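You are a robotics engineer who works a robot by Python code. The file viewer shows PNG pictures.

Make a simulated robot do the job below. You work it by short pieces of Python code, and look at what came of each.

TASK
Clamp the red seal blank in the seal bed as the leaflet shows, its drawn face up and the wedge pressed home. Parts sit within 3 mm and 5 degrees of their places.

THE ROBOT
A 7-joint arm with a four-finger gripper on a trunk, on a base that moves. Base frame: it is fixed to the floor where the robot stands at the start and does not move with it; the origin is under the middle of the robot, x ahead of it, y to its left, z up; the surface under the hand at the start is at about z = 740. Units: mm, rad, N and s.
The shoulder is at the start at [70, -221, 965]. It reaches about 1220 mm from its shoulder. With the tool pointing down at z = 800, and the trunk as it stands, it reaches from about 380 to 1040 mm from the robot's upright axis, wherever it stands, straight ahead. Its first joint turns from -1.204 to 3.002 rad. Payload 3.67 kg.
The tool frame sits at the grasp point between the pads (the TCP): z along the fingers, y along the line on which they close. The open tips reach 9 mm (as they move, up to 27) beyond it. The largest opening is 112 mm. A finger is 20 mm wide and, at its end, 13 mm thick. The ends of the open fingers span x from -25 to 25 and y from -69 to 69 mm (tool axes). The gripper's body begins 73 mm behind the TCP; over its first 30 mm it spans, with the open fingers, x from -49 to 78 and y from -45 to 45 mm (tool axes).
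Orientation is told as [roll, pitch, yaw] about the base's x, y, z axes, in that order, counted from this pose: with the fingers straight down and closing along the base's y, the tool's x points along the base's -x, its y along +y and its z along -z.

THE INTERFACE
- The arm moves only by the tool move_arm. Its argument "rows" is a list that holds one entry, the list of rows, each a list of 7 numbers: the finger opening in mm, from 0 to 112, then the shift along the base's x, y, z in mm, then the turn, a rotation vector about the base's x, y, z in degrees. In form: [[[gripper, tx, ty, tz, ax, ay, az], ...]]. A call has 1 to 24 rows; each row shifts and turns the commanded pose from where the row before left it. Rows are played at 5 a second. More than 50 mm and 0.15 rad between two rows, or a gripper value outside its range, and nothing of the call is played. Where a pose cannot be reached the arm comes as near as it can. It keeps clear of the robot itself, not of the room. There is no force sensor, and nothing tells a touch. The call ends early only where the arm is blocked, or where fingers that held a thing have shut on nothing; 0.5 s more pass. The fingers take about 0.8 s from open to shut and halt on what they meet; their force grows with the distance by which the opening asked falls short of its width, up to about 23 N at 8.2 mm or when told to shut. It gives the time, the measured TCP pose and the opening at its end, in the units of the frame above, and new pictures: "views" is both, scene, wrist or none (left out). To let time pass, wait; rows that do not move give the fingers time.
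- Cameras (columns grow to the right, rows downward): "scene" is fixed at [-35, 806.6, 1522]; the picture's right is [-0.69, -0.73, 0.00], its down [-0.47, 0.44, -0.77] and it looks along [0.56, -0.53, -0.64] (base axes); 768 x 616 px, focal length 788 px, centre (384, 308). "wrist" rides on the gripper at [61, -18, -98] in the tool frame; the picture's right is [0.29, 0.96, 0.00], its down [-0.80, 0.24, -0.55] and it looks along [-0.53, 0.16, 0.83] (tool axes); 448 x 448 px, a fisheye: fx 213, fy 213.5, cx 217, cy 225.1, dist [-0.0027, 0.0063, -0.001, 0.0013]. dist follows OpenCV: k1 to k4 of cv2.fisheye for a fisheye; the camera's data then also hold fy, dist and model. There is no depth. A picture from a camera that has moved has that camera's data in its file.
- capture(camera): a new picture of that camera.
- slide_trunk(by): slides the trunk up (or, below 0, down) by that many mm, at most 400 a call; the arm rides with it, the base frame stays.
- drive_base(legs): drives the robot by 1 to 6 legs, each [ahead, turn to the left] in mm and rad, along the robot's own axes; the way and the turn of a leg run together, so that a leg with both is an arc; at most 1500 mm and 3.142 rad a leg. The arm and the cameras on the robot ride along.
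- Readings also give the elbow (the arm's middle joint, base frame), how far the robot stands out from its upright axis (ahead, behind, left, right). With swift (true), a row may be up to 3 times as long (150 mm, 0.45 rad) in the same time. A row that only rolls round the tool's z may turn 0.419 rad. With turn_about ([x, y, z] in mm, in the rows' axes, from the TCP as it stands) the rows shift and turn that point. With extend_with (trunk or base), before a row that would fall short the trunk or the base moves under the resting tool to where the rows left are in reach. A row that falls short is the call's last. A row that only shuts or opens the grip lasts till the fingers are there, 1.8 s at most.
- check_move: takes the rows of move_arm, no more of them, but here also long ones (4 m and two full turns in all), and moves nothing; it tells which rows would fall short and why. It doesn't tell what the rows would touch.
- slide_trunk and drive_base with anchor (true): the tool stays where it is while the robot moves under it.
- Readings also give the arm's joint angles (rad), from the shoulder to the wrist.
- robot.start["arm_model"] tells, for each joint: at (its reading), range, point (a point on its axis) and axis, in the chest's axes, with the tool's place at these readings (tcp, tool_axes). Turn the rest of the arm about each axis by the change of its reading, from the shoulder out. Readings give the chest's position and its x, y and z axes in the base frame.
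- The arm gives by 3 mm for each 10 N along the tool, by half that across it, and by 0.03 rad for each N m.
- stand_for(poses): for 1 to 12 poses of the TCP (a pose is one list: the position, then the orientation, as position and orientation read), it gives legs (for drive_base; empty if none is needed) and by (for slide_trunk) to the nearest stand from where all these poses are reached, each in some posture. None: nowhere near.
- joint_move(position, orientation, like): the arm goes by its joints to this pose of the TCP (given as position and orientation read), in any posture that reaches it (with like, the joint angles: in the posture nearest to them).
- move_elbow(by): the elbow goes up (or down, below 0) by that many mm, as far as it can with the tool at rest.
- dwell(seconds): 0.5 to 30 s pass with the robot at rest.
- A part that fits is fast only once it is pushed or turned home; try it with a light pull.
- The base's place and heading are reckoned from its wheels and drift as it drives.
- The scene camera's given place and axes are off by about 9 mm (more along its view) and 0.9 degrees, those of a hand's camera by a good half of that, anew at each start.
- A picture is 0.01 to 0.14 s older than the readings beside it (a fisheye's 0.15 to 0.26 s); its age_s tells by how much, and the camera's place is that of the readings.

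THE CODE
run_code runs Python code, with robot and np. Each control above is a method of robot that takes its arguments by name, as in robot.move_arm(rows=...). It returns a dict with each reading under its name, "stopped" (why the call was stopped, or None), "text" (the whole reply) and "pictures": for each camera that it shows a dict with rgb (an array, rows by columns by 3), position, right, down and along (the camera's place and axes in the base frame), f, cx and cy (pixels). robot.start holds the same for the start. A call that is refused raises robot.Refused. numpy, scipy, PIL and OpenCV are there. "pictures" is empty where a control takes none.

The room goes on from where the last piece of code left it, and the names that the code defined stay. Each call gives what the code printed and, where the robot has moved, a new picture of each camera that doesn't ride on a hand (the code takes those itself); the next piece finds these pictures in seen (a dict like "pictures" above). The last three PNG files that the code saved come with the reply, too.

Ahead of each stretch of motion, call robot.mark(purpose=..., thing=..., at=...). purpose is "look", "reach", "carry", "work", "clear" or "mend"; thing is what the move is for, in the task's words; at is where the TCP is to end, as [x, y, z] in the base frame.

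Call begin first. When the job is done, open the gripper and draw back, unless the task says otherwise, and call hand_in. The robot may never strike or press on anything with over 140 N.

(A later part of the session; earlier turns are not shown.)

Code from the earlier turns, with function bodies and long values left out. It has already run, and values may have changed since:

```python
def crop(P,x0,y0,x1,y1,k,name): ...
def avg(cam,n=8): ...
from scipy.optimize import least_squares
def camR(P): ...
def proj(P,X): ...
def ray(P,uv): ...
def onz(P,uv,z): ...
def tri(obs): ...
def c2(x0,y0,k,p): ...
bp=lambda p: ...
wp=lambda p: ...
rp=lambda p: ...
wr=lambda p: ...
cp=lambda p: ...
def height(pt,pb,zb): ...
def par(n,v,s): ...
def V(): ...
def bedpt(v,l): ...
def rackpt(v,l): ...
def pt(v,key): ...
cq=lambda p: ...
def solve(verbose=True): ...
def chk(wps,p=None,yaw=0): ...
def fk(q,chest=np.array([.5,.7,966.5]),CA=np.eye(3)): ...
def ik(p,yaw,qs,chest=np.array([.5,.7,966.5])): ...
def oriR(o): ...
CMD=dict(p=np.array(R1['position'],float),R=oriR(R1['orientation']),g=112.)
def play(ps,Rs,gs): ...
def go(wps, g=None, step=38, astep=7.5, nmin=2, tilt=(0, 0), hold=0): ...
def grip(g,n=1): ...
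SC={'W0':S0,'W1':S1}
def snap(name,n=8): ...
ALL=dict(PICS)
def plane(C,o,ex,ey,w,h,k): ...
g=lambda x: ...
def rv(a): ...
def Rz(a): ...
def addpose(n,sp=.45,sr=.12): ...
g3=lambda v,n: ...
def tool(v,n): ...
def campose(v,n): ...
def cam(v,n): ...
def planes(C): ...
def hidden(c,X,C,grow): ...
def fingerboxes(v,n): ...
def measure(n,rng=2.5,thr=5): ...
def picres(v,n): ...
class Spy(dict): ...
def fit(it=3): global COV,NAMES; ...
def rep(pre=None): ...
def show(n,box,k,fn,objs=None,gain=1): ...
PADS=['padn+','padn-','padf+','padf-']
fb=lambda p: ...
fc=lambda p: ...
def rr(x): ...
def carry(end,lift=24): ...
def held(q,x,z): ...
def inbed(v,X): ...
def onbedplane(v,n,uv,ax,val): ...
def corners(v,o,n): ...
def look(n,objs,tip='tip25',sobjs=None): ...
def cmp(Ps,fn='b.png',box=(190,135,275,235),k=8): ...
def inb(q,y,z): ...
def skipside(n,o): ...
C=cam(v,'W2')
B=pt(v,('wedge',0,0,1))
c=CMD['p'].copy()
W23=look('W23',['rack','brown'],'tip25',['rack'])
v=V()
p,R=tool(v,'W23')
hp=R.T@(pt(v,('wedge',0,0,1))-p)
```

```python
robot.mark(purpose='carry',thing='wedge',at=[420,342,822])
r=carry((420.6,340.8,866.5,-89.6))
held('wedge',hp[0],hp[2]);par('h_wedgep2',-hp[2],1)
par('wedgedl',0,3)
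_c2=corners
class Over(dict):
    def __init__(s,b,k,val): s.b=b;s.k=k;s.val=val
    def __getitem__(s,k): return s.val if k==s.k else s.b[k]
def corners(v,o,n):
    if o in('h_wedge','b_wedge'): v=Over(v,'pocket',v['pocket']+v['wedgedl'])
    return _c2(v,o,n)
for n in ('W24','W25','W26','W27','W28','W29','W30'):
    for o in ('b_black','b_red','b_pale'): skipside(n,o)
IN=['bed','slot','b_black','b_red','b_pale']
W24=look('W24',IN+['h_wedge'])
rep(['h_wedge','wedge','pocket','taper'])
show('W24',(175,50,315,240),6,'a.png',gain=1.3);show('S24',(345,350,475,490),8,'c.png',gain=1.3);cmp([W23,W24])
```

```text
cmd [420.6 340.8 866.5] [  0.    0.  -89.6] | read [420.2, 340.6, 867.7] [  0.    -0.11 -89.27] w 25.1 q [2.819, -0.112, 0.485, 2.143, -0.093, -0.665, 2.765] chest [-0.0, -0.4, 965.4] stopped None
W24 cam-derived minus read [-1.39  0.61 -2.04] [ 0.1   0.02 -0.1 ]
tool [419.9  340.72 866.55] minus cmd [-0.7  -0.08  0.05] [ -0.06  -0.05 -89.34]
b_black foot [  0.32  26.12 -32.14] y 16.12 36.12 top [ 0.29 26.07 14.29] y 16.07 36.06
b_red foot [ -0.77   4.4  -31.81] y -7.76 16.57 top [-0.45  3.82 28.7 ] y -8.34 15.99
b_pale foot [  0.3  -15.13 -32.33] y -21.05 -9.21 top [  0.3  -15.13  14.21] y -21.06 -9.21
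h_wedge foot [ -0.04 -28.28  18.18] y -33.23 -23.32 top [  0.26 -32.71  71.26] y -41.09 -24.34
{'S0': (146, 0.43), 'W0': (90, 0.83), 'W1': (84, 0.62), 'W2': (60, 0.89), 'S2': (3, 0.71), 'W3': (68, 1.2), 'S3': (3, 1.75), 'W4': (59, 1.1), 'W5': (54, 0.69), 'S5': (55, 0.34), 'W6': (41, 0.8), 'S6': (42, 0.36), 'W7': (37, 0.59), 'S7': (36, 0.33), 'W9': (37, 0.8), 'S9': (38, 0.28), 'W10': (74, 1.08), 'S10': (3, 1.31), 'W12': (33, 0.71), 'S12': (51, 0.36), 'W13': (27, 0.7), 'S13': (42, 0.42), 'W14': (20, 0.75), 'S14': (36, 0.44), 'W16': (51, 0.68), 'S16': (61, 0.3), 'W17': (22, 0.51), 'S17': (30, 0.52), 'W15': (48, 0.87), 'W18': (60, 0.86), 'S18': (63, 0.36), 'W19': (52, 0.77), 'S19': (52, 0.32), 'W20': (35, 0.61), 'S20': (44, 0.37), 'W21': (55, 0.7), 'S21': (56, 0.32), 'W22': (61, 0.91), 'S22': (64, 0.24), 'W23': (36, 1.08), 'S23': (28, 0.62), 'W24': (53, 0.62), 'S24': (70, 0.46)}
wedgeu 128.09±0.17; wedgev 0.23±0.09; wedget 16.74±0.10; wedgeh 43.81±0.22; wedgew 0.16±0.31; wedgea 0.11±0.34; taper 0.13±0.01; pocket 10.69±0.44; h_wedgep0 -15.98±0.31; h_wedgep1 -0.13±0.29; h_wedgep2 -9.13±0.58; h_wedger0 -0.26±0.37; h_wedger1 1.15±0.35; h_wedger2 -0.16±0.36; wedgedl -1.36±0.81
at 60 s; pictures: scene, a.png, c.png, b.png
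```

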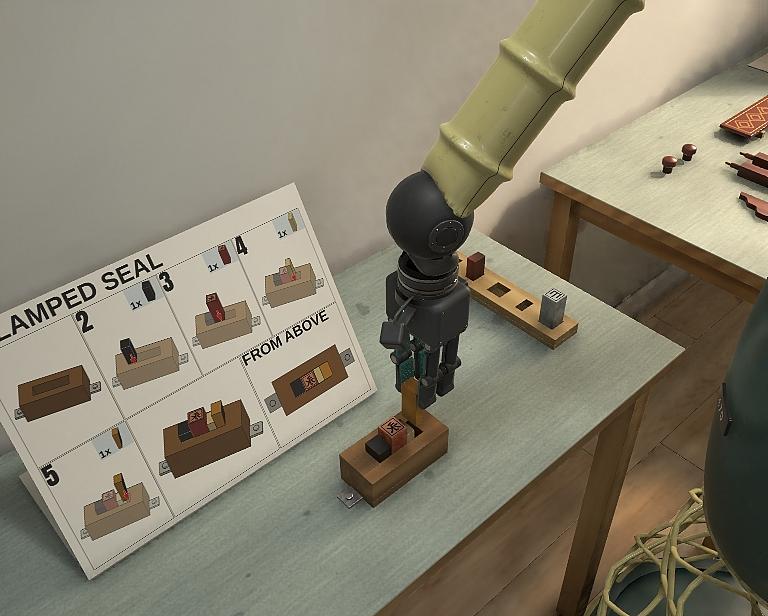

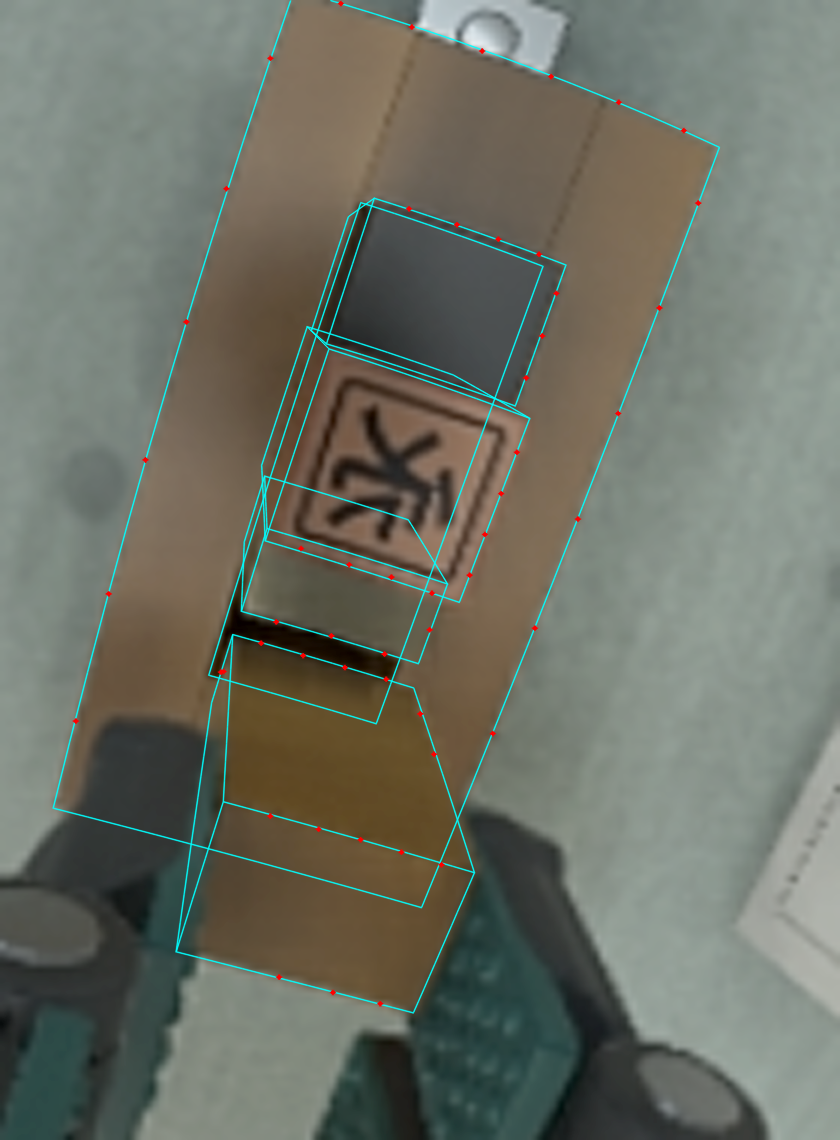

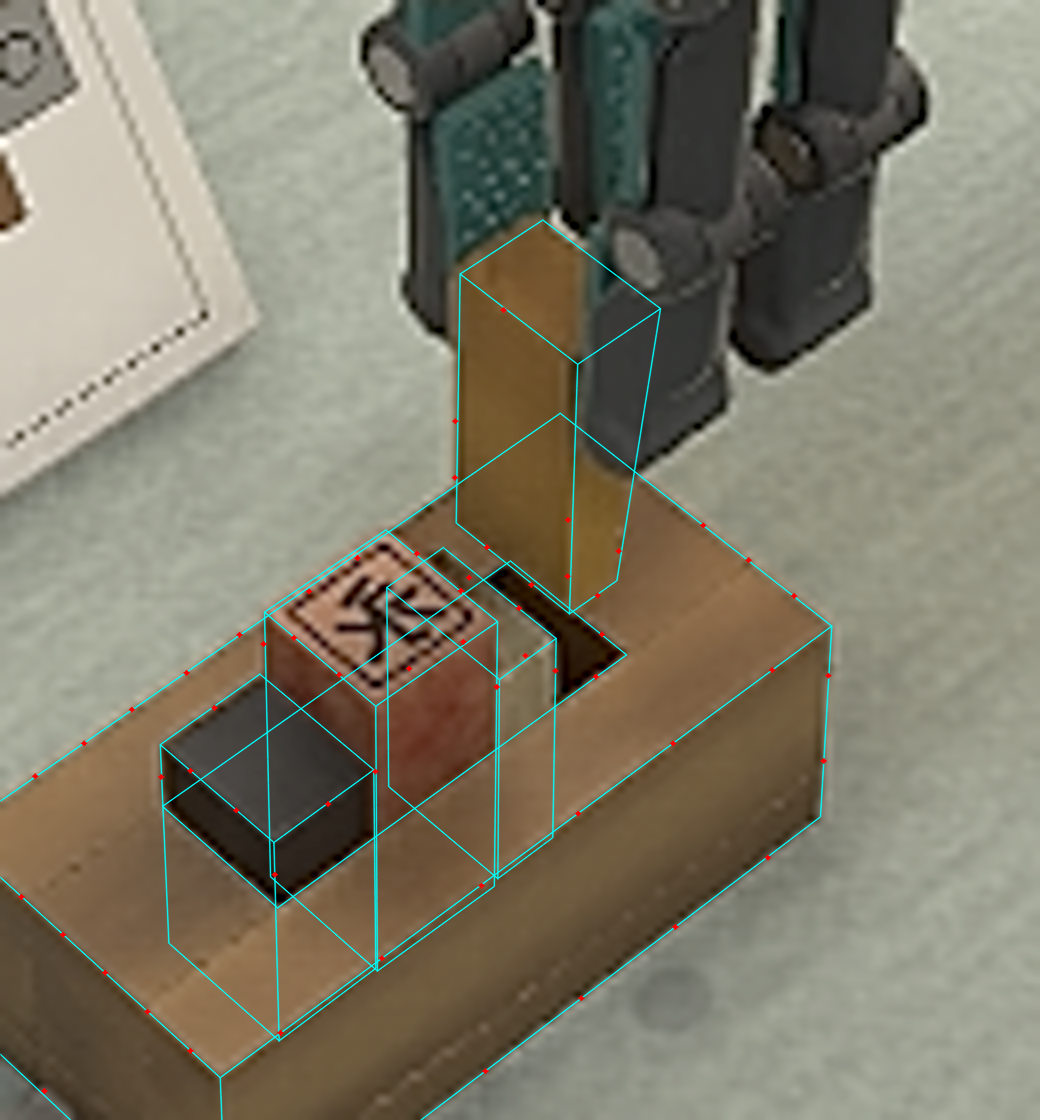

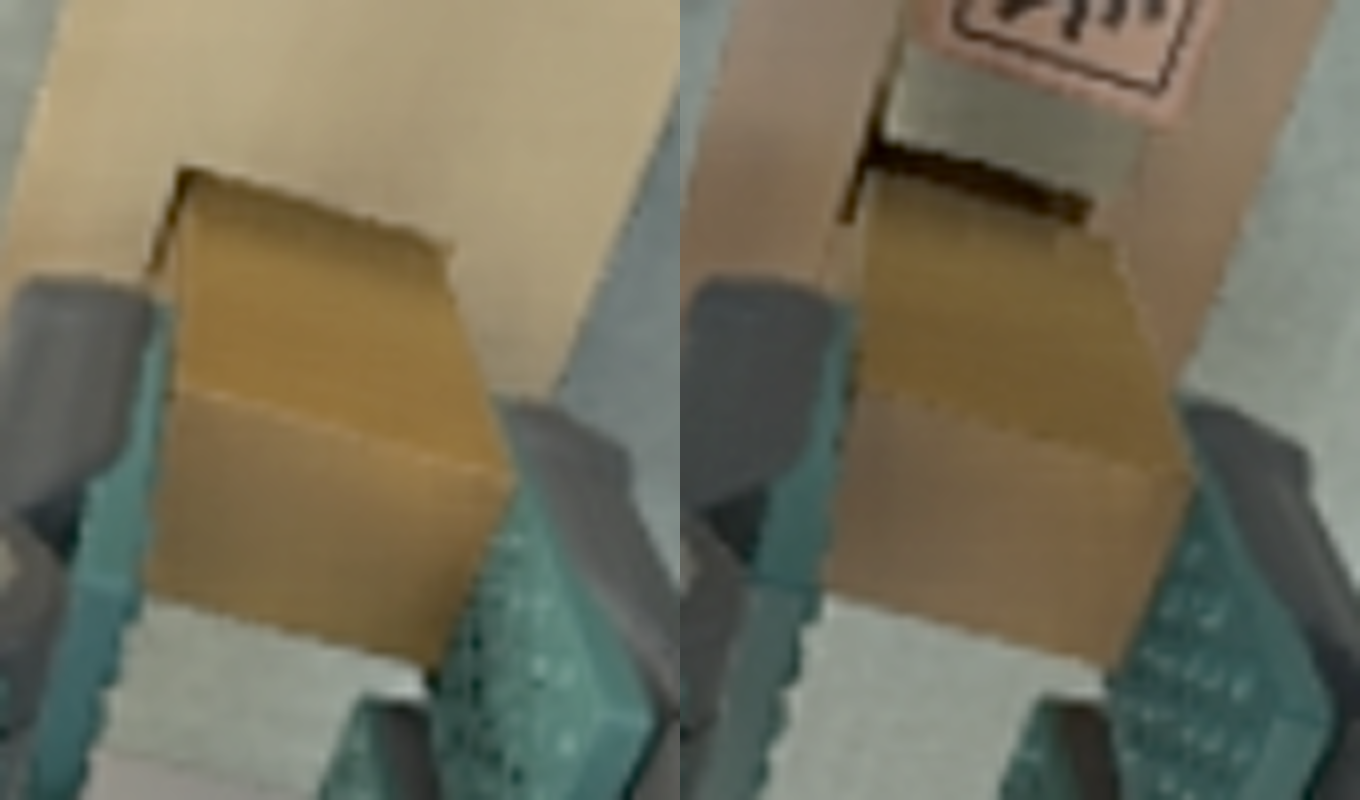

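```python
c=CMD['p'].copy()
r=play([c+d for d in ([.1,0,-4],[.2,.3,-10],[.2,.6,-15],[.2,.8,-19],[.2,.9,-24])],[CMD['R']]*5,[0]*5)
W25=look('W25',IN+['h_wedge'])
show('W25',(175,50,325,250),6,'a.png',gain=1.3);show('S25',(345,350,475,490),8,'c.png',gain=1.3);cmp([W24,W25])
```

```text
cmd [420.8 341.7 842.5] [  0.    0.  -89.6] | read [420.7, 342.1, 842.0] [  0.    -0.11 -89.27] w 25.1 q [2.787, -0.134, 0.476, 2.152, -0.087, -0.616, 2.759] chest [-0.1, -0.4, 965.4] stopped None
W25 cam-derived minus read [ 0.1  -0.04  0.4 ] [ 0.05 -0.01 -0.17]
tool [420.25 341.58 844.19] minus cmd [-0.55 -0.12  1.69] [ -0.08   0.08 -89.3 ]
b_black foot [  0.3   26.12 -32.14] y 16.13 36.11 top [ 0.29 26.07 14.28] y 16.08 36.06
b_red foot [ -0.9    4.37 -31.69] y -7.82 16.57 top [-0.51  3.9  28.84] y -8.29 16.1
b_pale foot [  0.17 -14.9  -31.88] y -20.85 -8.95 top [  0.18 -14.89  14.65] y -20.84 -8.94
h_wedge foot [  0.18 -27.25  -3.71] y -32.23 -22.26 top [  0.52 -31.76  49.15] y -40.14 -23.38
at 61 s; pictures: scene, a.png, c.png, b.png
```

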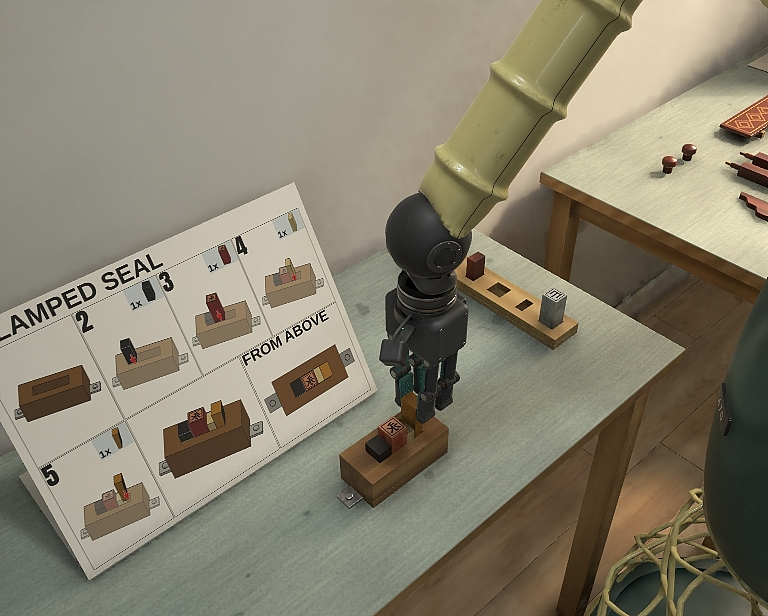

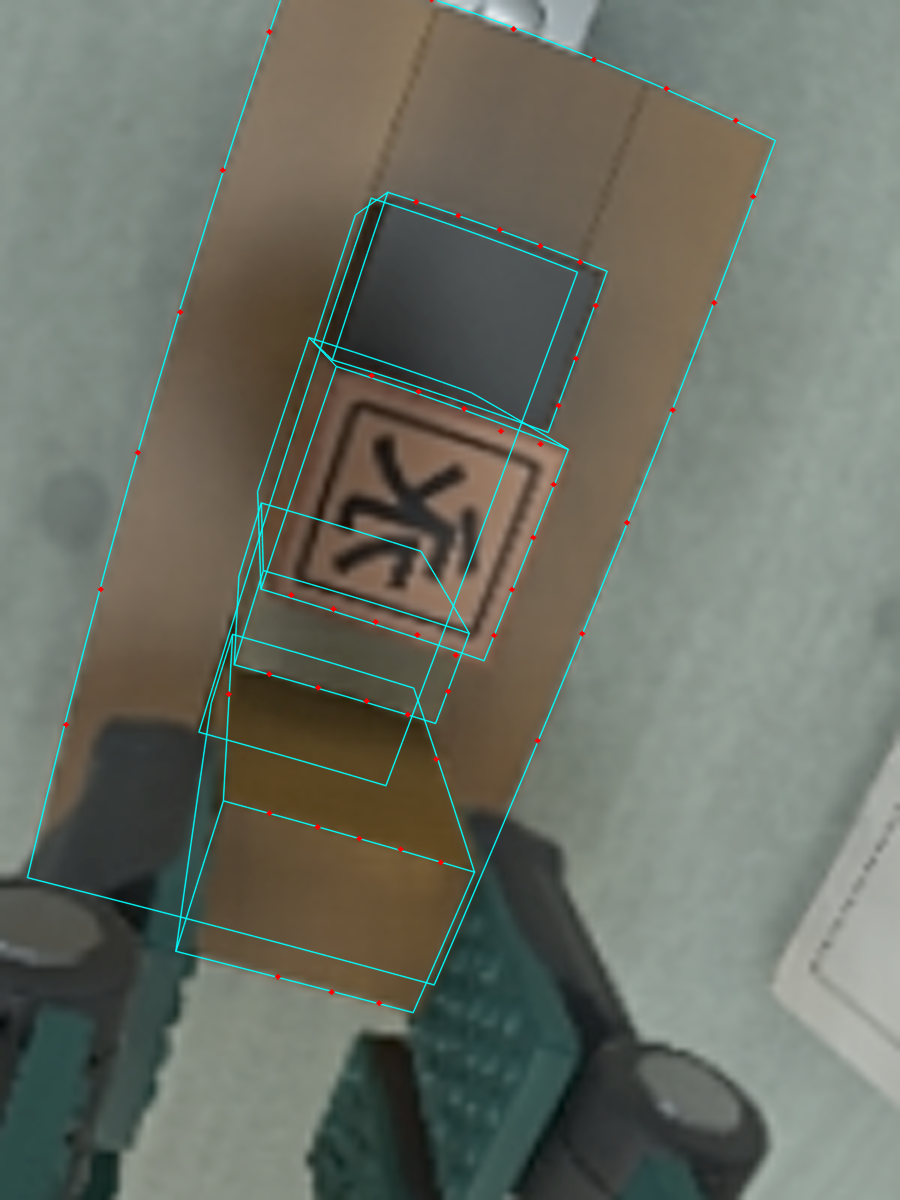

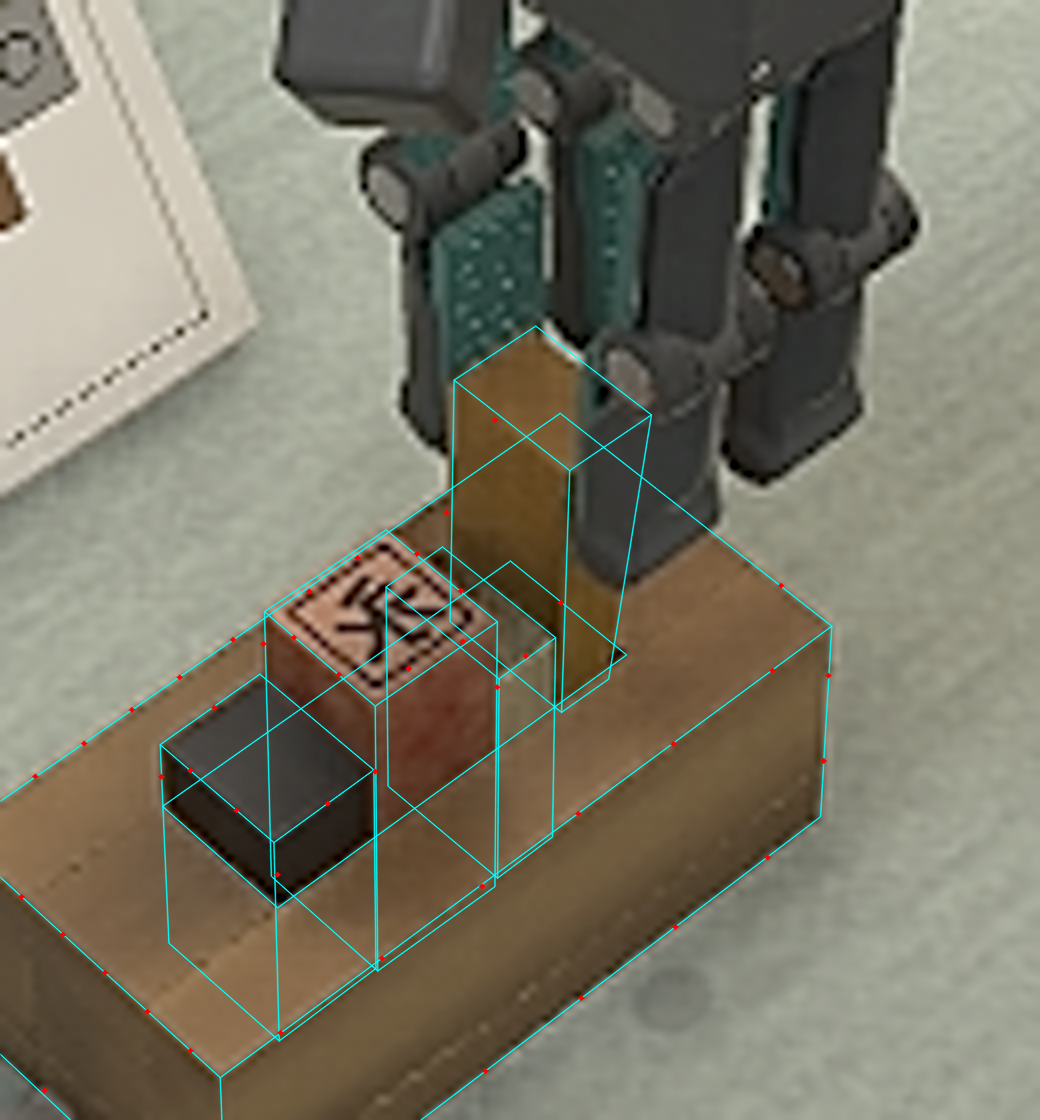

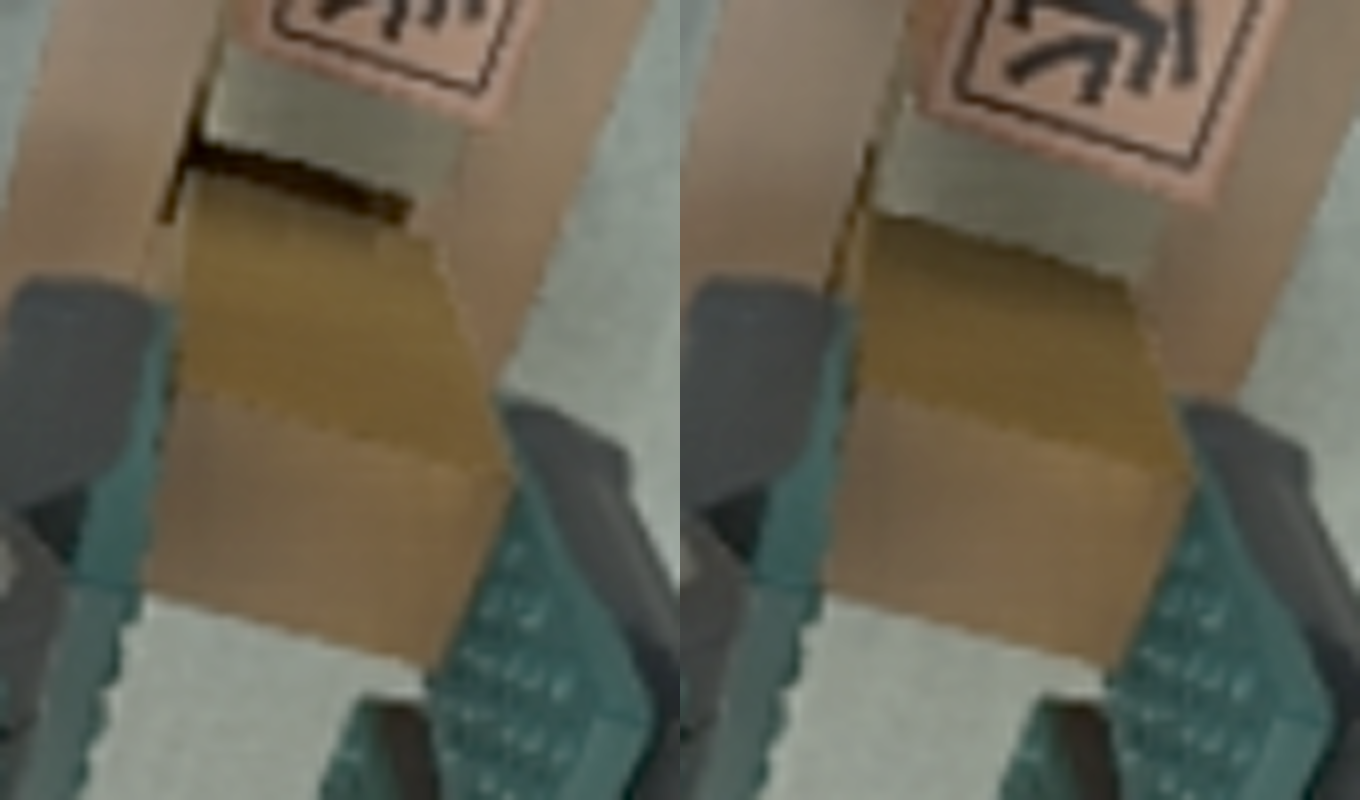

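```python
# projective fit of the leaflet's finished view (points from the 9x crop), bed frame
LP=[((30,62.3,0),(118,442)),((-30,62.3,0),(133,699)),((-30,-62.3,0),(824,412)),((30,-62.3,0),(817,173)),((-30,62.3,-45.3),(229,888)),((-30,-62.3,-45.3),(907,597)),((30,-62.3,-45.3),(898,358)),
((-12.3,36,0),(287,565)),((-12.3,36,14.2),(257,502)),((12.3,36,14.2),(252,398)),((12.3,16,28.4),(336,297)),((12.3,-8.5,28.4),(478,241)),((-12.3,16,0),(399,516)),((-12.3,-8.5,0),(537,461)),((-12.3,-20.5,0),(604,434))]
Xs=np.array([p[0] for p in LP],float);U=np.array([p[1] for p in LP],float)
pj=lambda m,X:(np.c_[X,np.ones(len(X))]@m[:8].reshape(2,4).T)/(1+X@m[8:]*1e-3)[:,None]
m=least_squares(lambda m:(pj(m,Xs)-U).ravel(),np.r_[np.linalg.lstsq(np.c_[Xs,np.ones(len(Xs))],U,rcond=None)[0].T.ravel(),0,0,0]);print('res',np.abs(m.fun).max());m=m.x
for x,u in [(-12.3,(553,318)),(-12.3,(641,284)),(12.3,(549,217)),(12.3,(638,180))]: print('leaflet wedge top y,z',least_squares(lambda a:pj(m,np.array([[x,*a]]))[0]-u,[-25,28]).x)
robot.mark(purpose='work',thing='wedge',at=[420.7,343,822])
c=CMD['p'].copy()
r=play([c+d for d in ([-.1,.2,-4],[-.1,.6,-10],[-.1,1,-15],[-.1,1.2,-18],[-.1,1.3,-20.5],[-.1,1.3,-23],[-.1,1.3,-25],[-.1,1.3,-26.5])],[CMD['R']]*8,[0]*8)
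W26=look('W26',['bed','b_black'])
v=V();print(inbed(v,corners(v,'h_wedge','W26')))
O=IN+['h_wedge']
show('W26',(175,40,345,260),5,'a.png',O,gain=1.3);show('S26',(345,360,475,500),8,'c.png',O,gain=1.3);cmp([W25,W26])
```

```text
res 3.4423267031908154
leaflet wedge top y,z [-21.23  27.89]
leaflet wedge top y,z [-37.41  27.82]
leaflet wedge top y,z [-21.29  27.69]
leaflet wedge top y,z [-37.84  28.35]
cmd [420.7 343.  816. ] [  0.    0.  -89.6] | read [419.0, 343.7, 821.8] [ -0.06   0.11 -89.38] w 25.1 q [2.752, -0.154, 0.468, 2.159, -0.08, -0.571, 2.752] chest [-0.0, -0.2, 966.2] stopped None
W26 cam-derived minus read [ 1.16 -0.46  0.93] [0.05 0.   0.  ]
tool [419.75 342.59 821.8 ] minus cmd [-0.95 -0.41  5.8 ] [ -0.03   0.04 -89.34]
b_black foot [  0.29  26.1  -32.13] y 16.1 36.11 top [ 0.29 26.05 14.28] y 16.05 36.06
[[-12.62 -21.34 -25.94]
 [ 12.18 -21.35 -26.07]
 [-12.63 -31.32 -26.14]
 [ 12.17 -31.32 -26.28]
 [-12.34 -22.42  26.99]
 [ 12.46 -22.43  26.86]
 [-12.34 -39.16  26.65]
 [ 12.46 -39.17  26.52]]
at 63 s; pictures: scene, a.png, c.png, b.png
```

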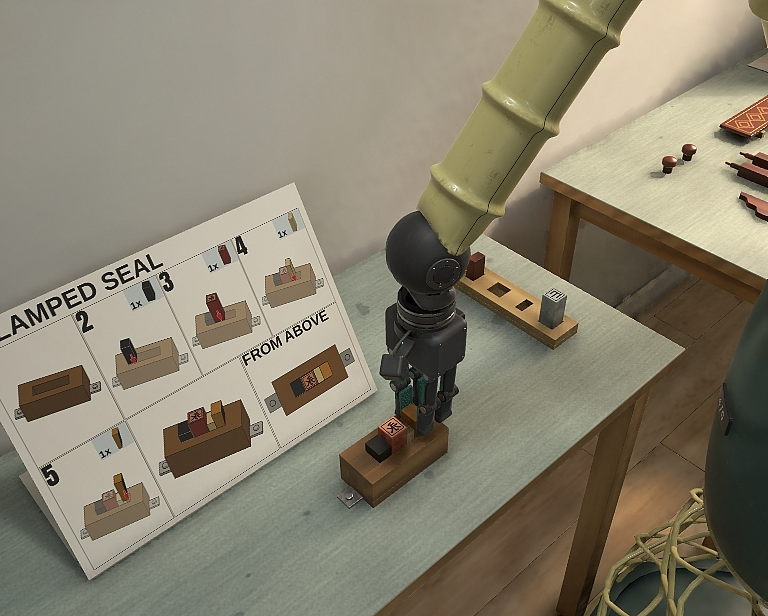

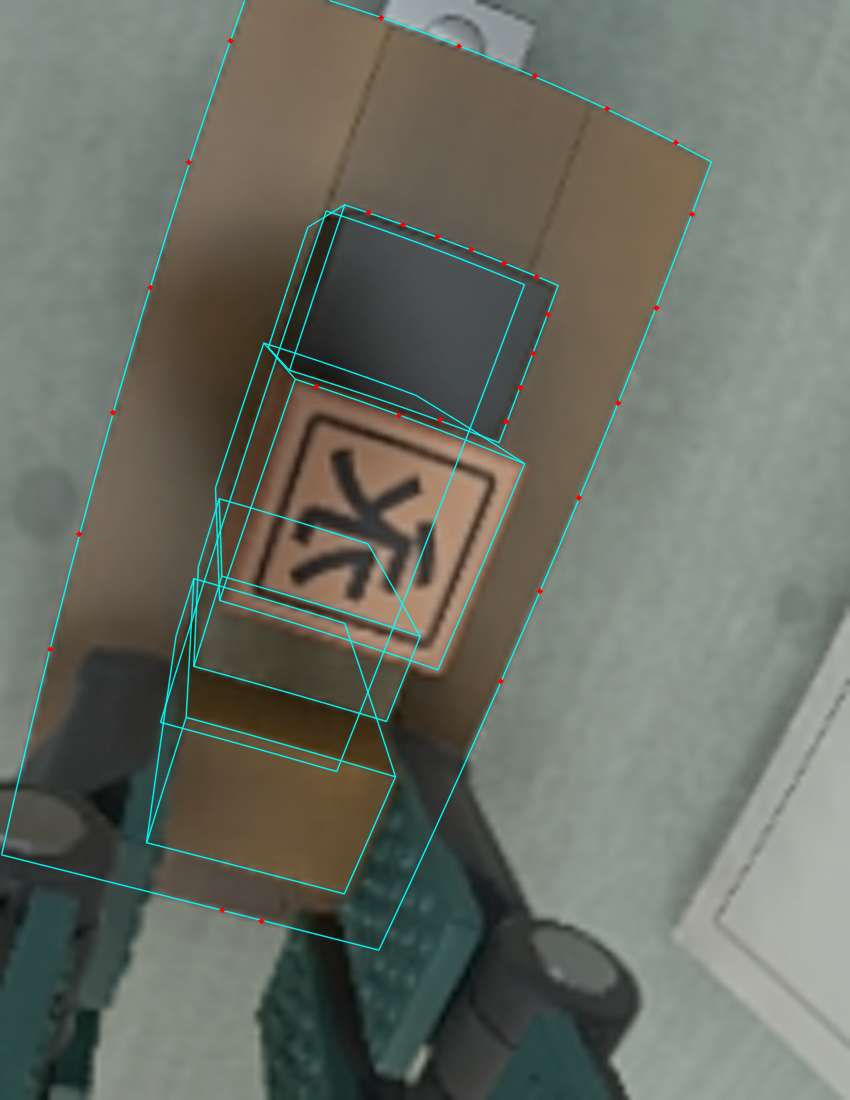

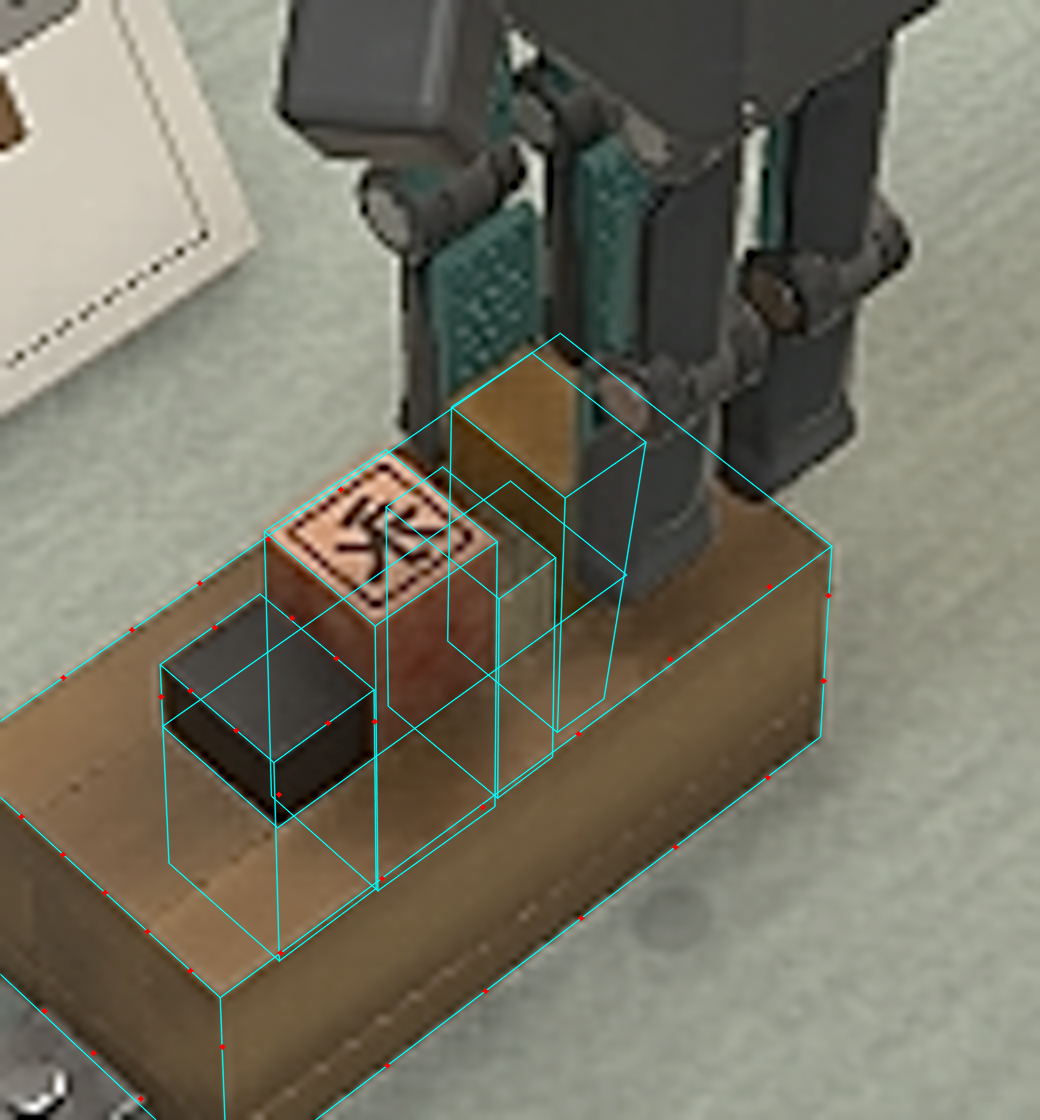

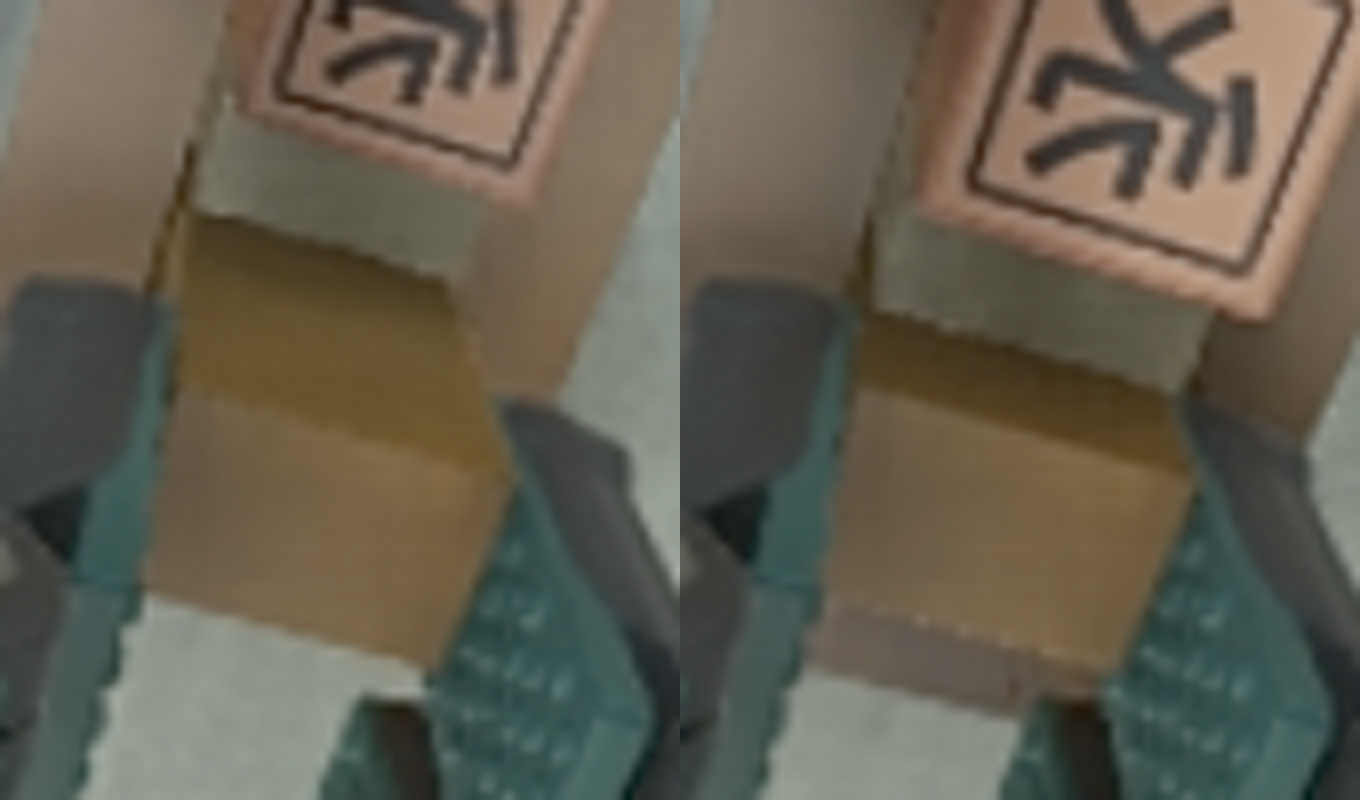

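```python
c=CMD['p'].copy()
r=play([c+[0,0,d] for d in (-1.5,-3,-4.5,-4.5)],[CMD['R']]*4,[0]*4)
W27=look('W27',['bed','b_black'])
cmp([W26,W27]);crop(SC['W27'],345,360,475,500,8,'c.png')
```

```text
cmd [420.7 343.  811.5] [  0.    0.  -89.6] | read [419.7, 343.3, 819.3] [  0.     0.57 -89.21] w 25.1 q [2.747, -0.143, 0.473, 2.162, -0.099, -0.559, 2.768] chest [-1.3, -0.6, 965.1] stopped None
W27 cam-derived minus read [ 0.07 -0.75 -0.02] [ 0.05 -0.05 -0.19]
tool [419.8  342.62 820.73] minus cmd [-0.9  -0.38  9.23] [  0.08   0.53 -89.35]
b_black foot [  0.29  26.11 -32.04] y 16.07 36.14 top [ 0.3  26.02 14.26] y 15.98 36.05
at 63 s; pictures: scene, w.png, b.png, c.png
```

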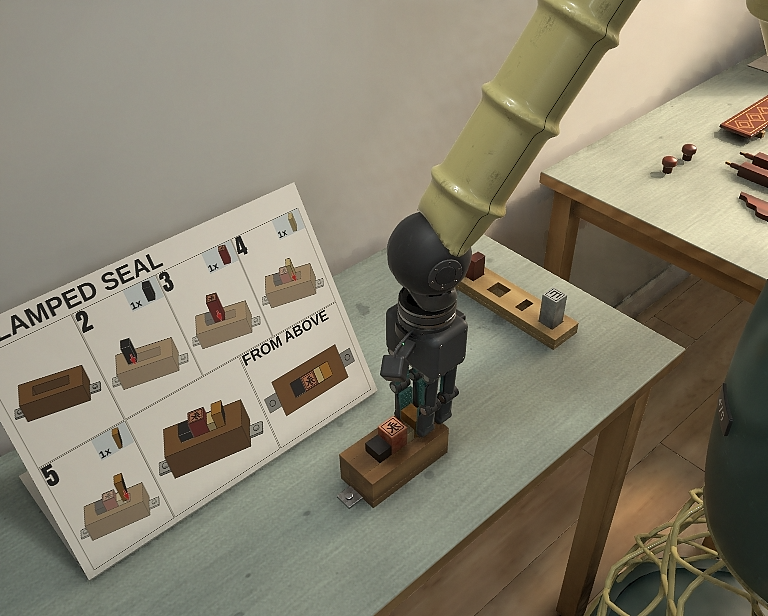

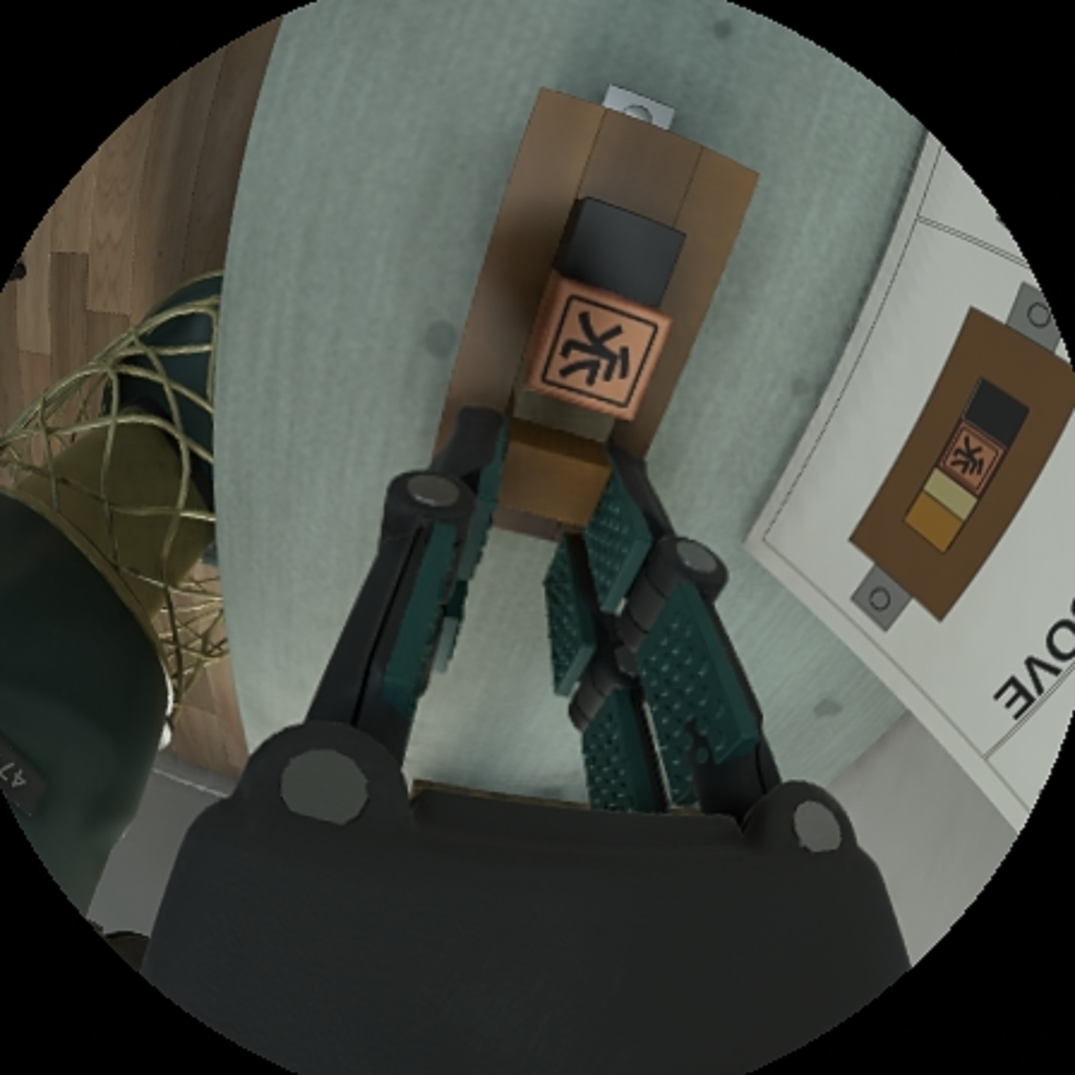

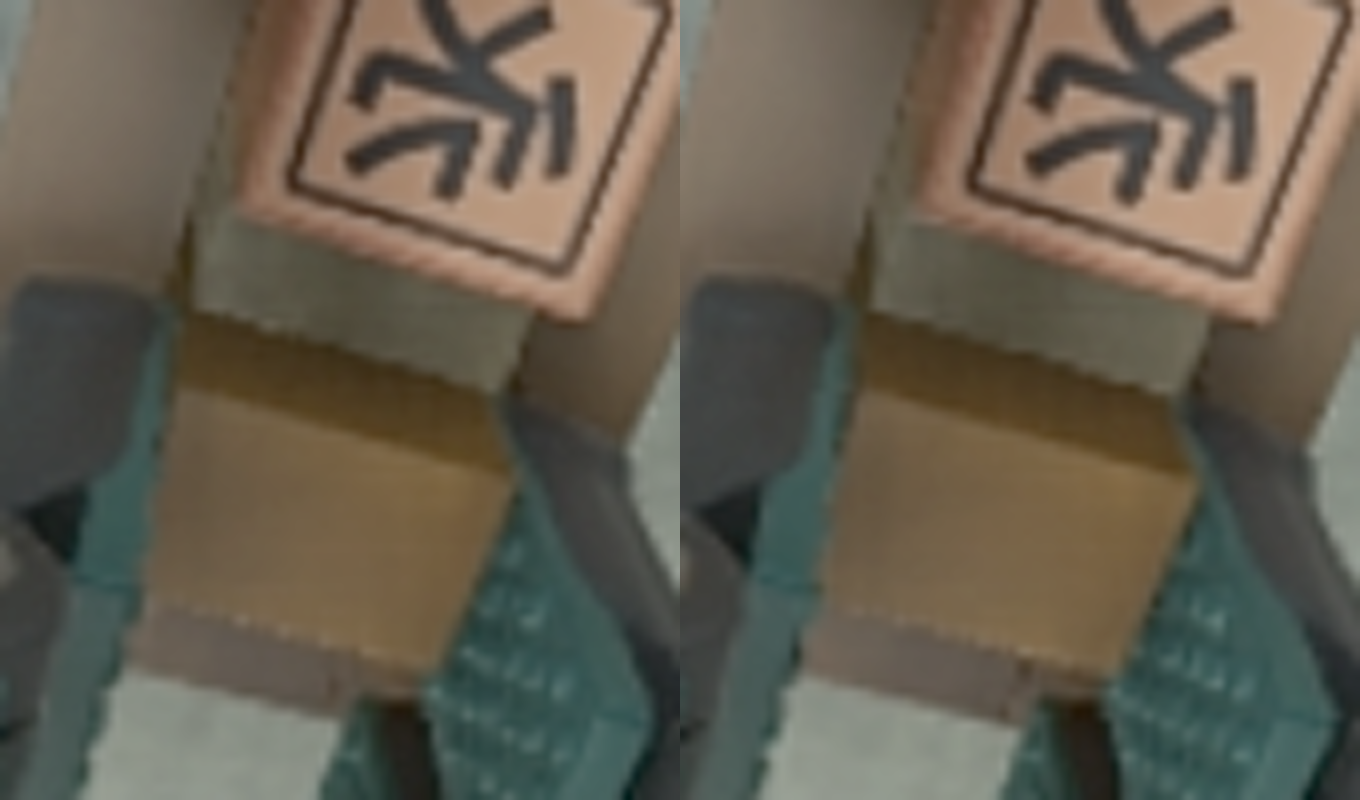

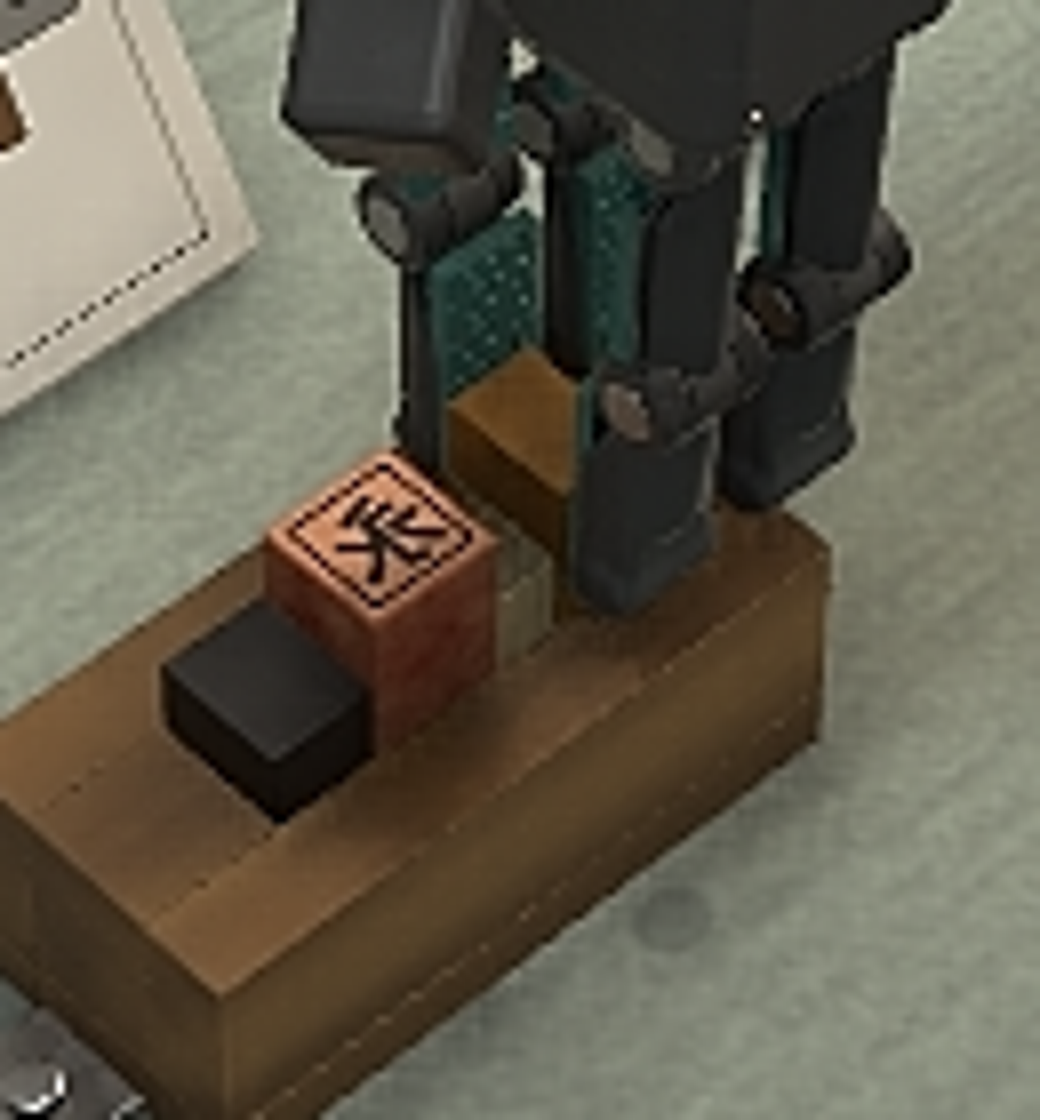

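```python
robot.mark(purpose='work',thing='wedge (light pull to check)',at=[420.7,343,822.7])
c=CMD['p'].copy()
r=play([np.array([c[0],c[1],z]) for z in (815,818.5,820.8,822,822.7,822.7)],[CMD['R']]*6,[0]*6)
W28=look('W28',['bed','b_black'])
cmp([W27,W28]);cmp([SC['W27'],SC['W28']],'c.png',(365,385,445,465),9)
```

```text
cmd [420.7 343.  822.7] [  0.    0.  -89.6] | read [419.6, 343.7, 819.6] [  0.11  -0.29 -89.38] w 25.1 q [2.752, -0.152, 0.471, 2.157, -0.094, -0.576, 2.768] chest [0.1, 0.9, 964.6] stopped None
W28 cam-derived minus read [-0.79 -0.1   0.24] [-0.02  0.06 -0.  ]
tool [419.62 343.3  819.61] minus cmd [-1.08  0.3  -3.09] [  0.12  -0.33 -89.42]
b_black foot [  0.27  26.13 -31.97] y 16.07 36.18 top [ 0.3  26.   14.27] y 15.94 36.06
at 65 s; pictures: scene, w.png, b.png, c.png
```

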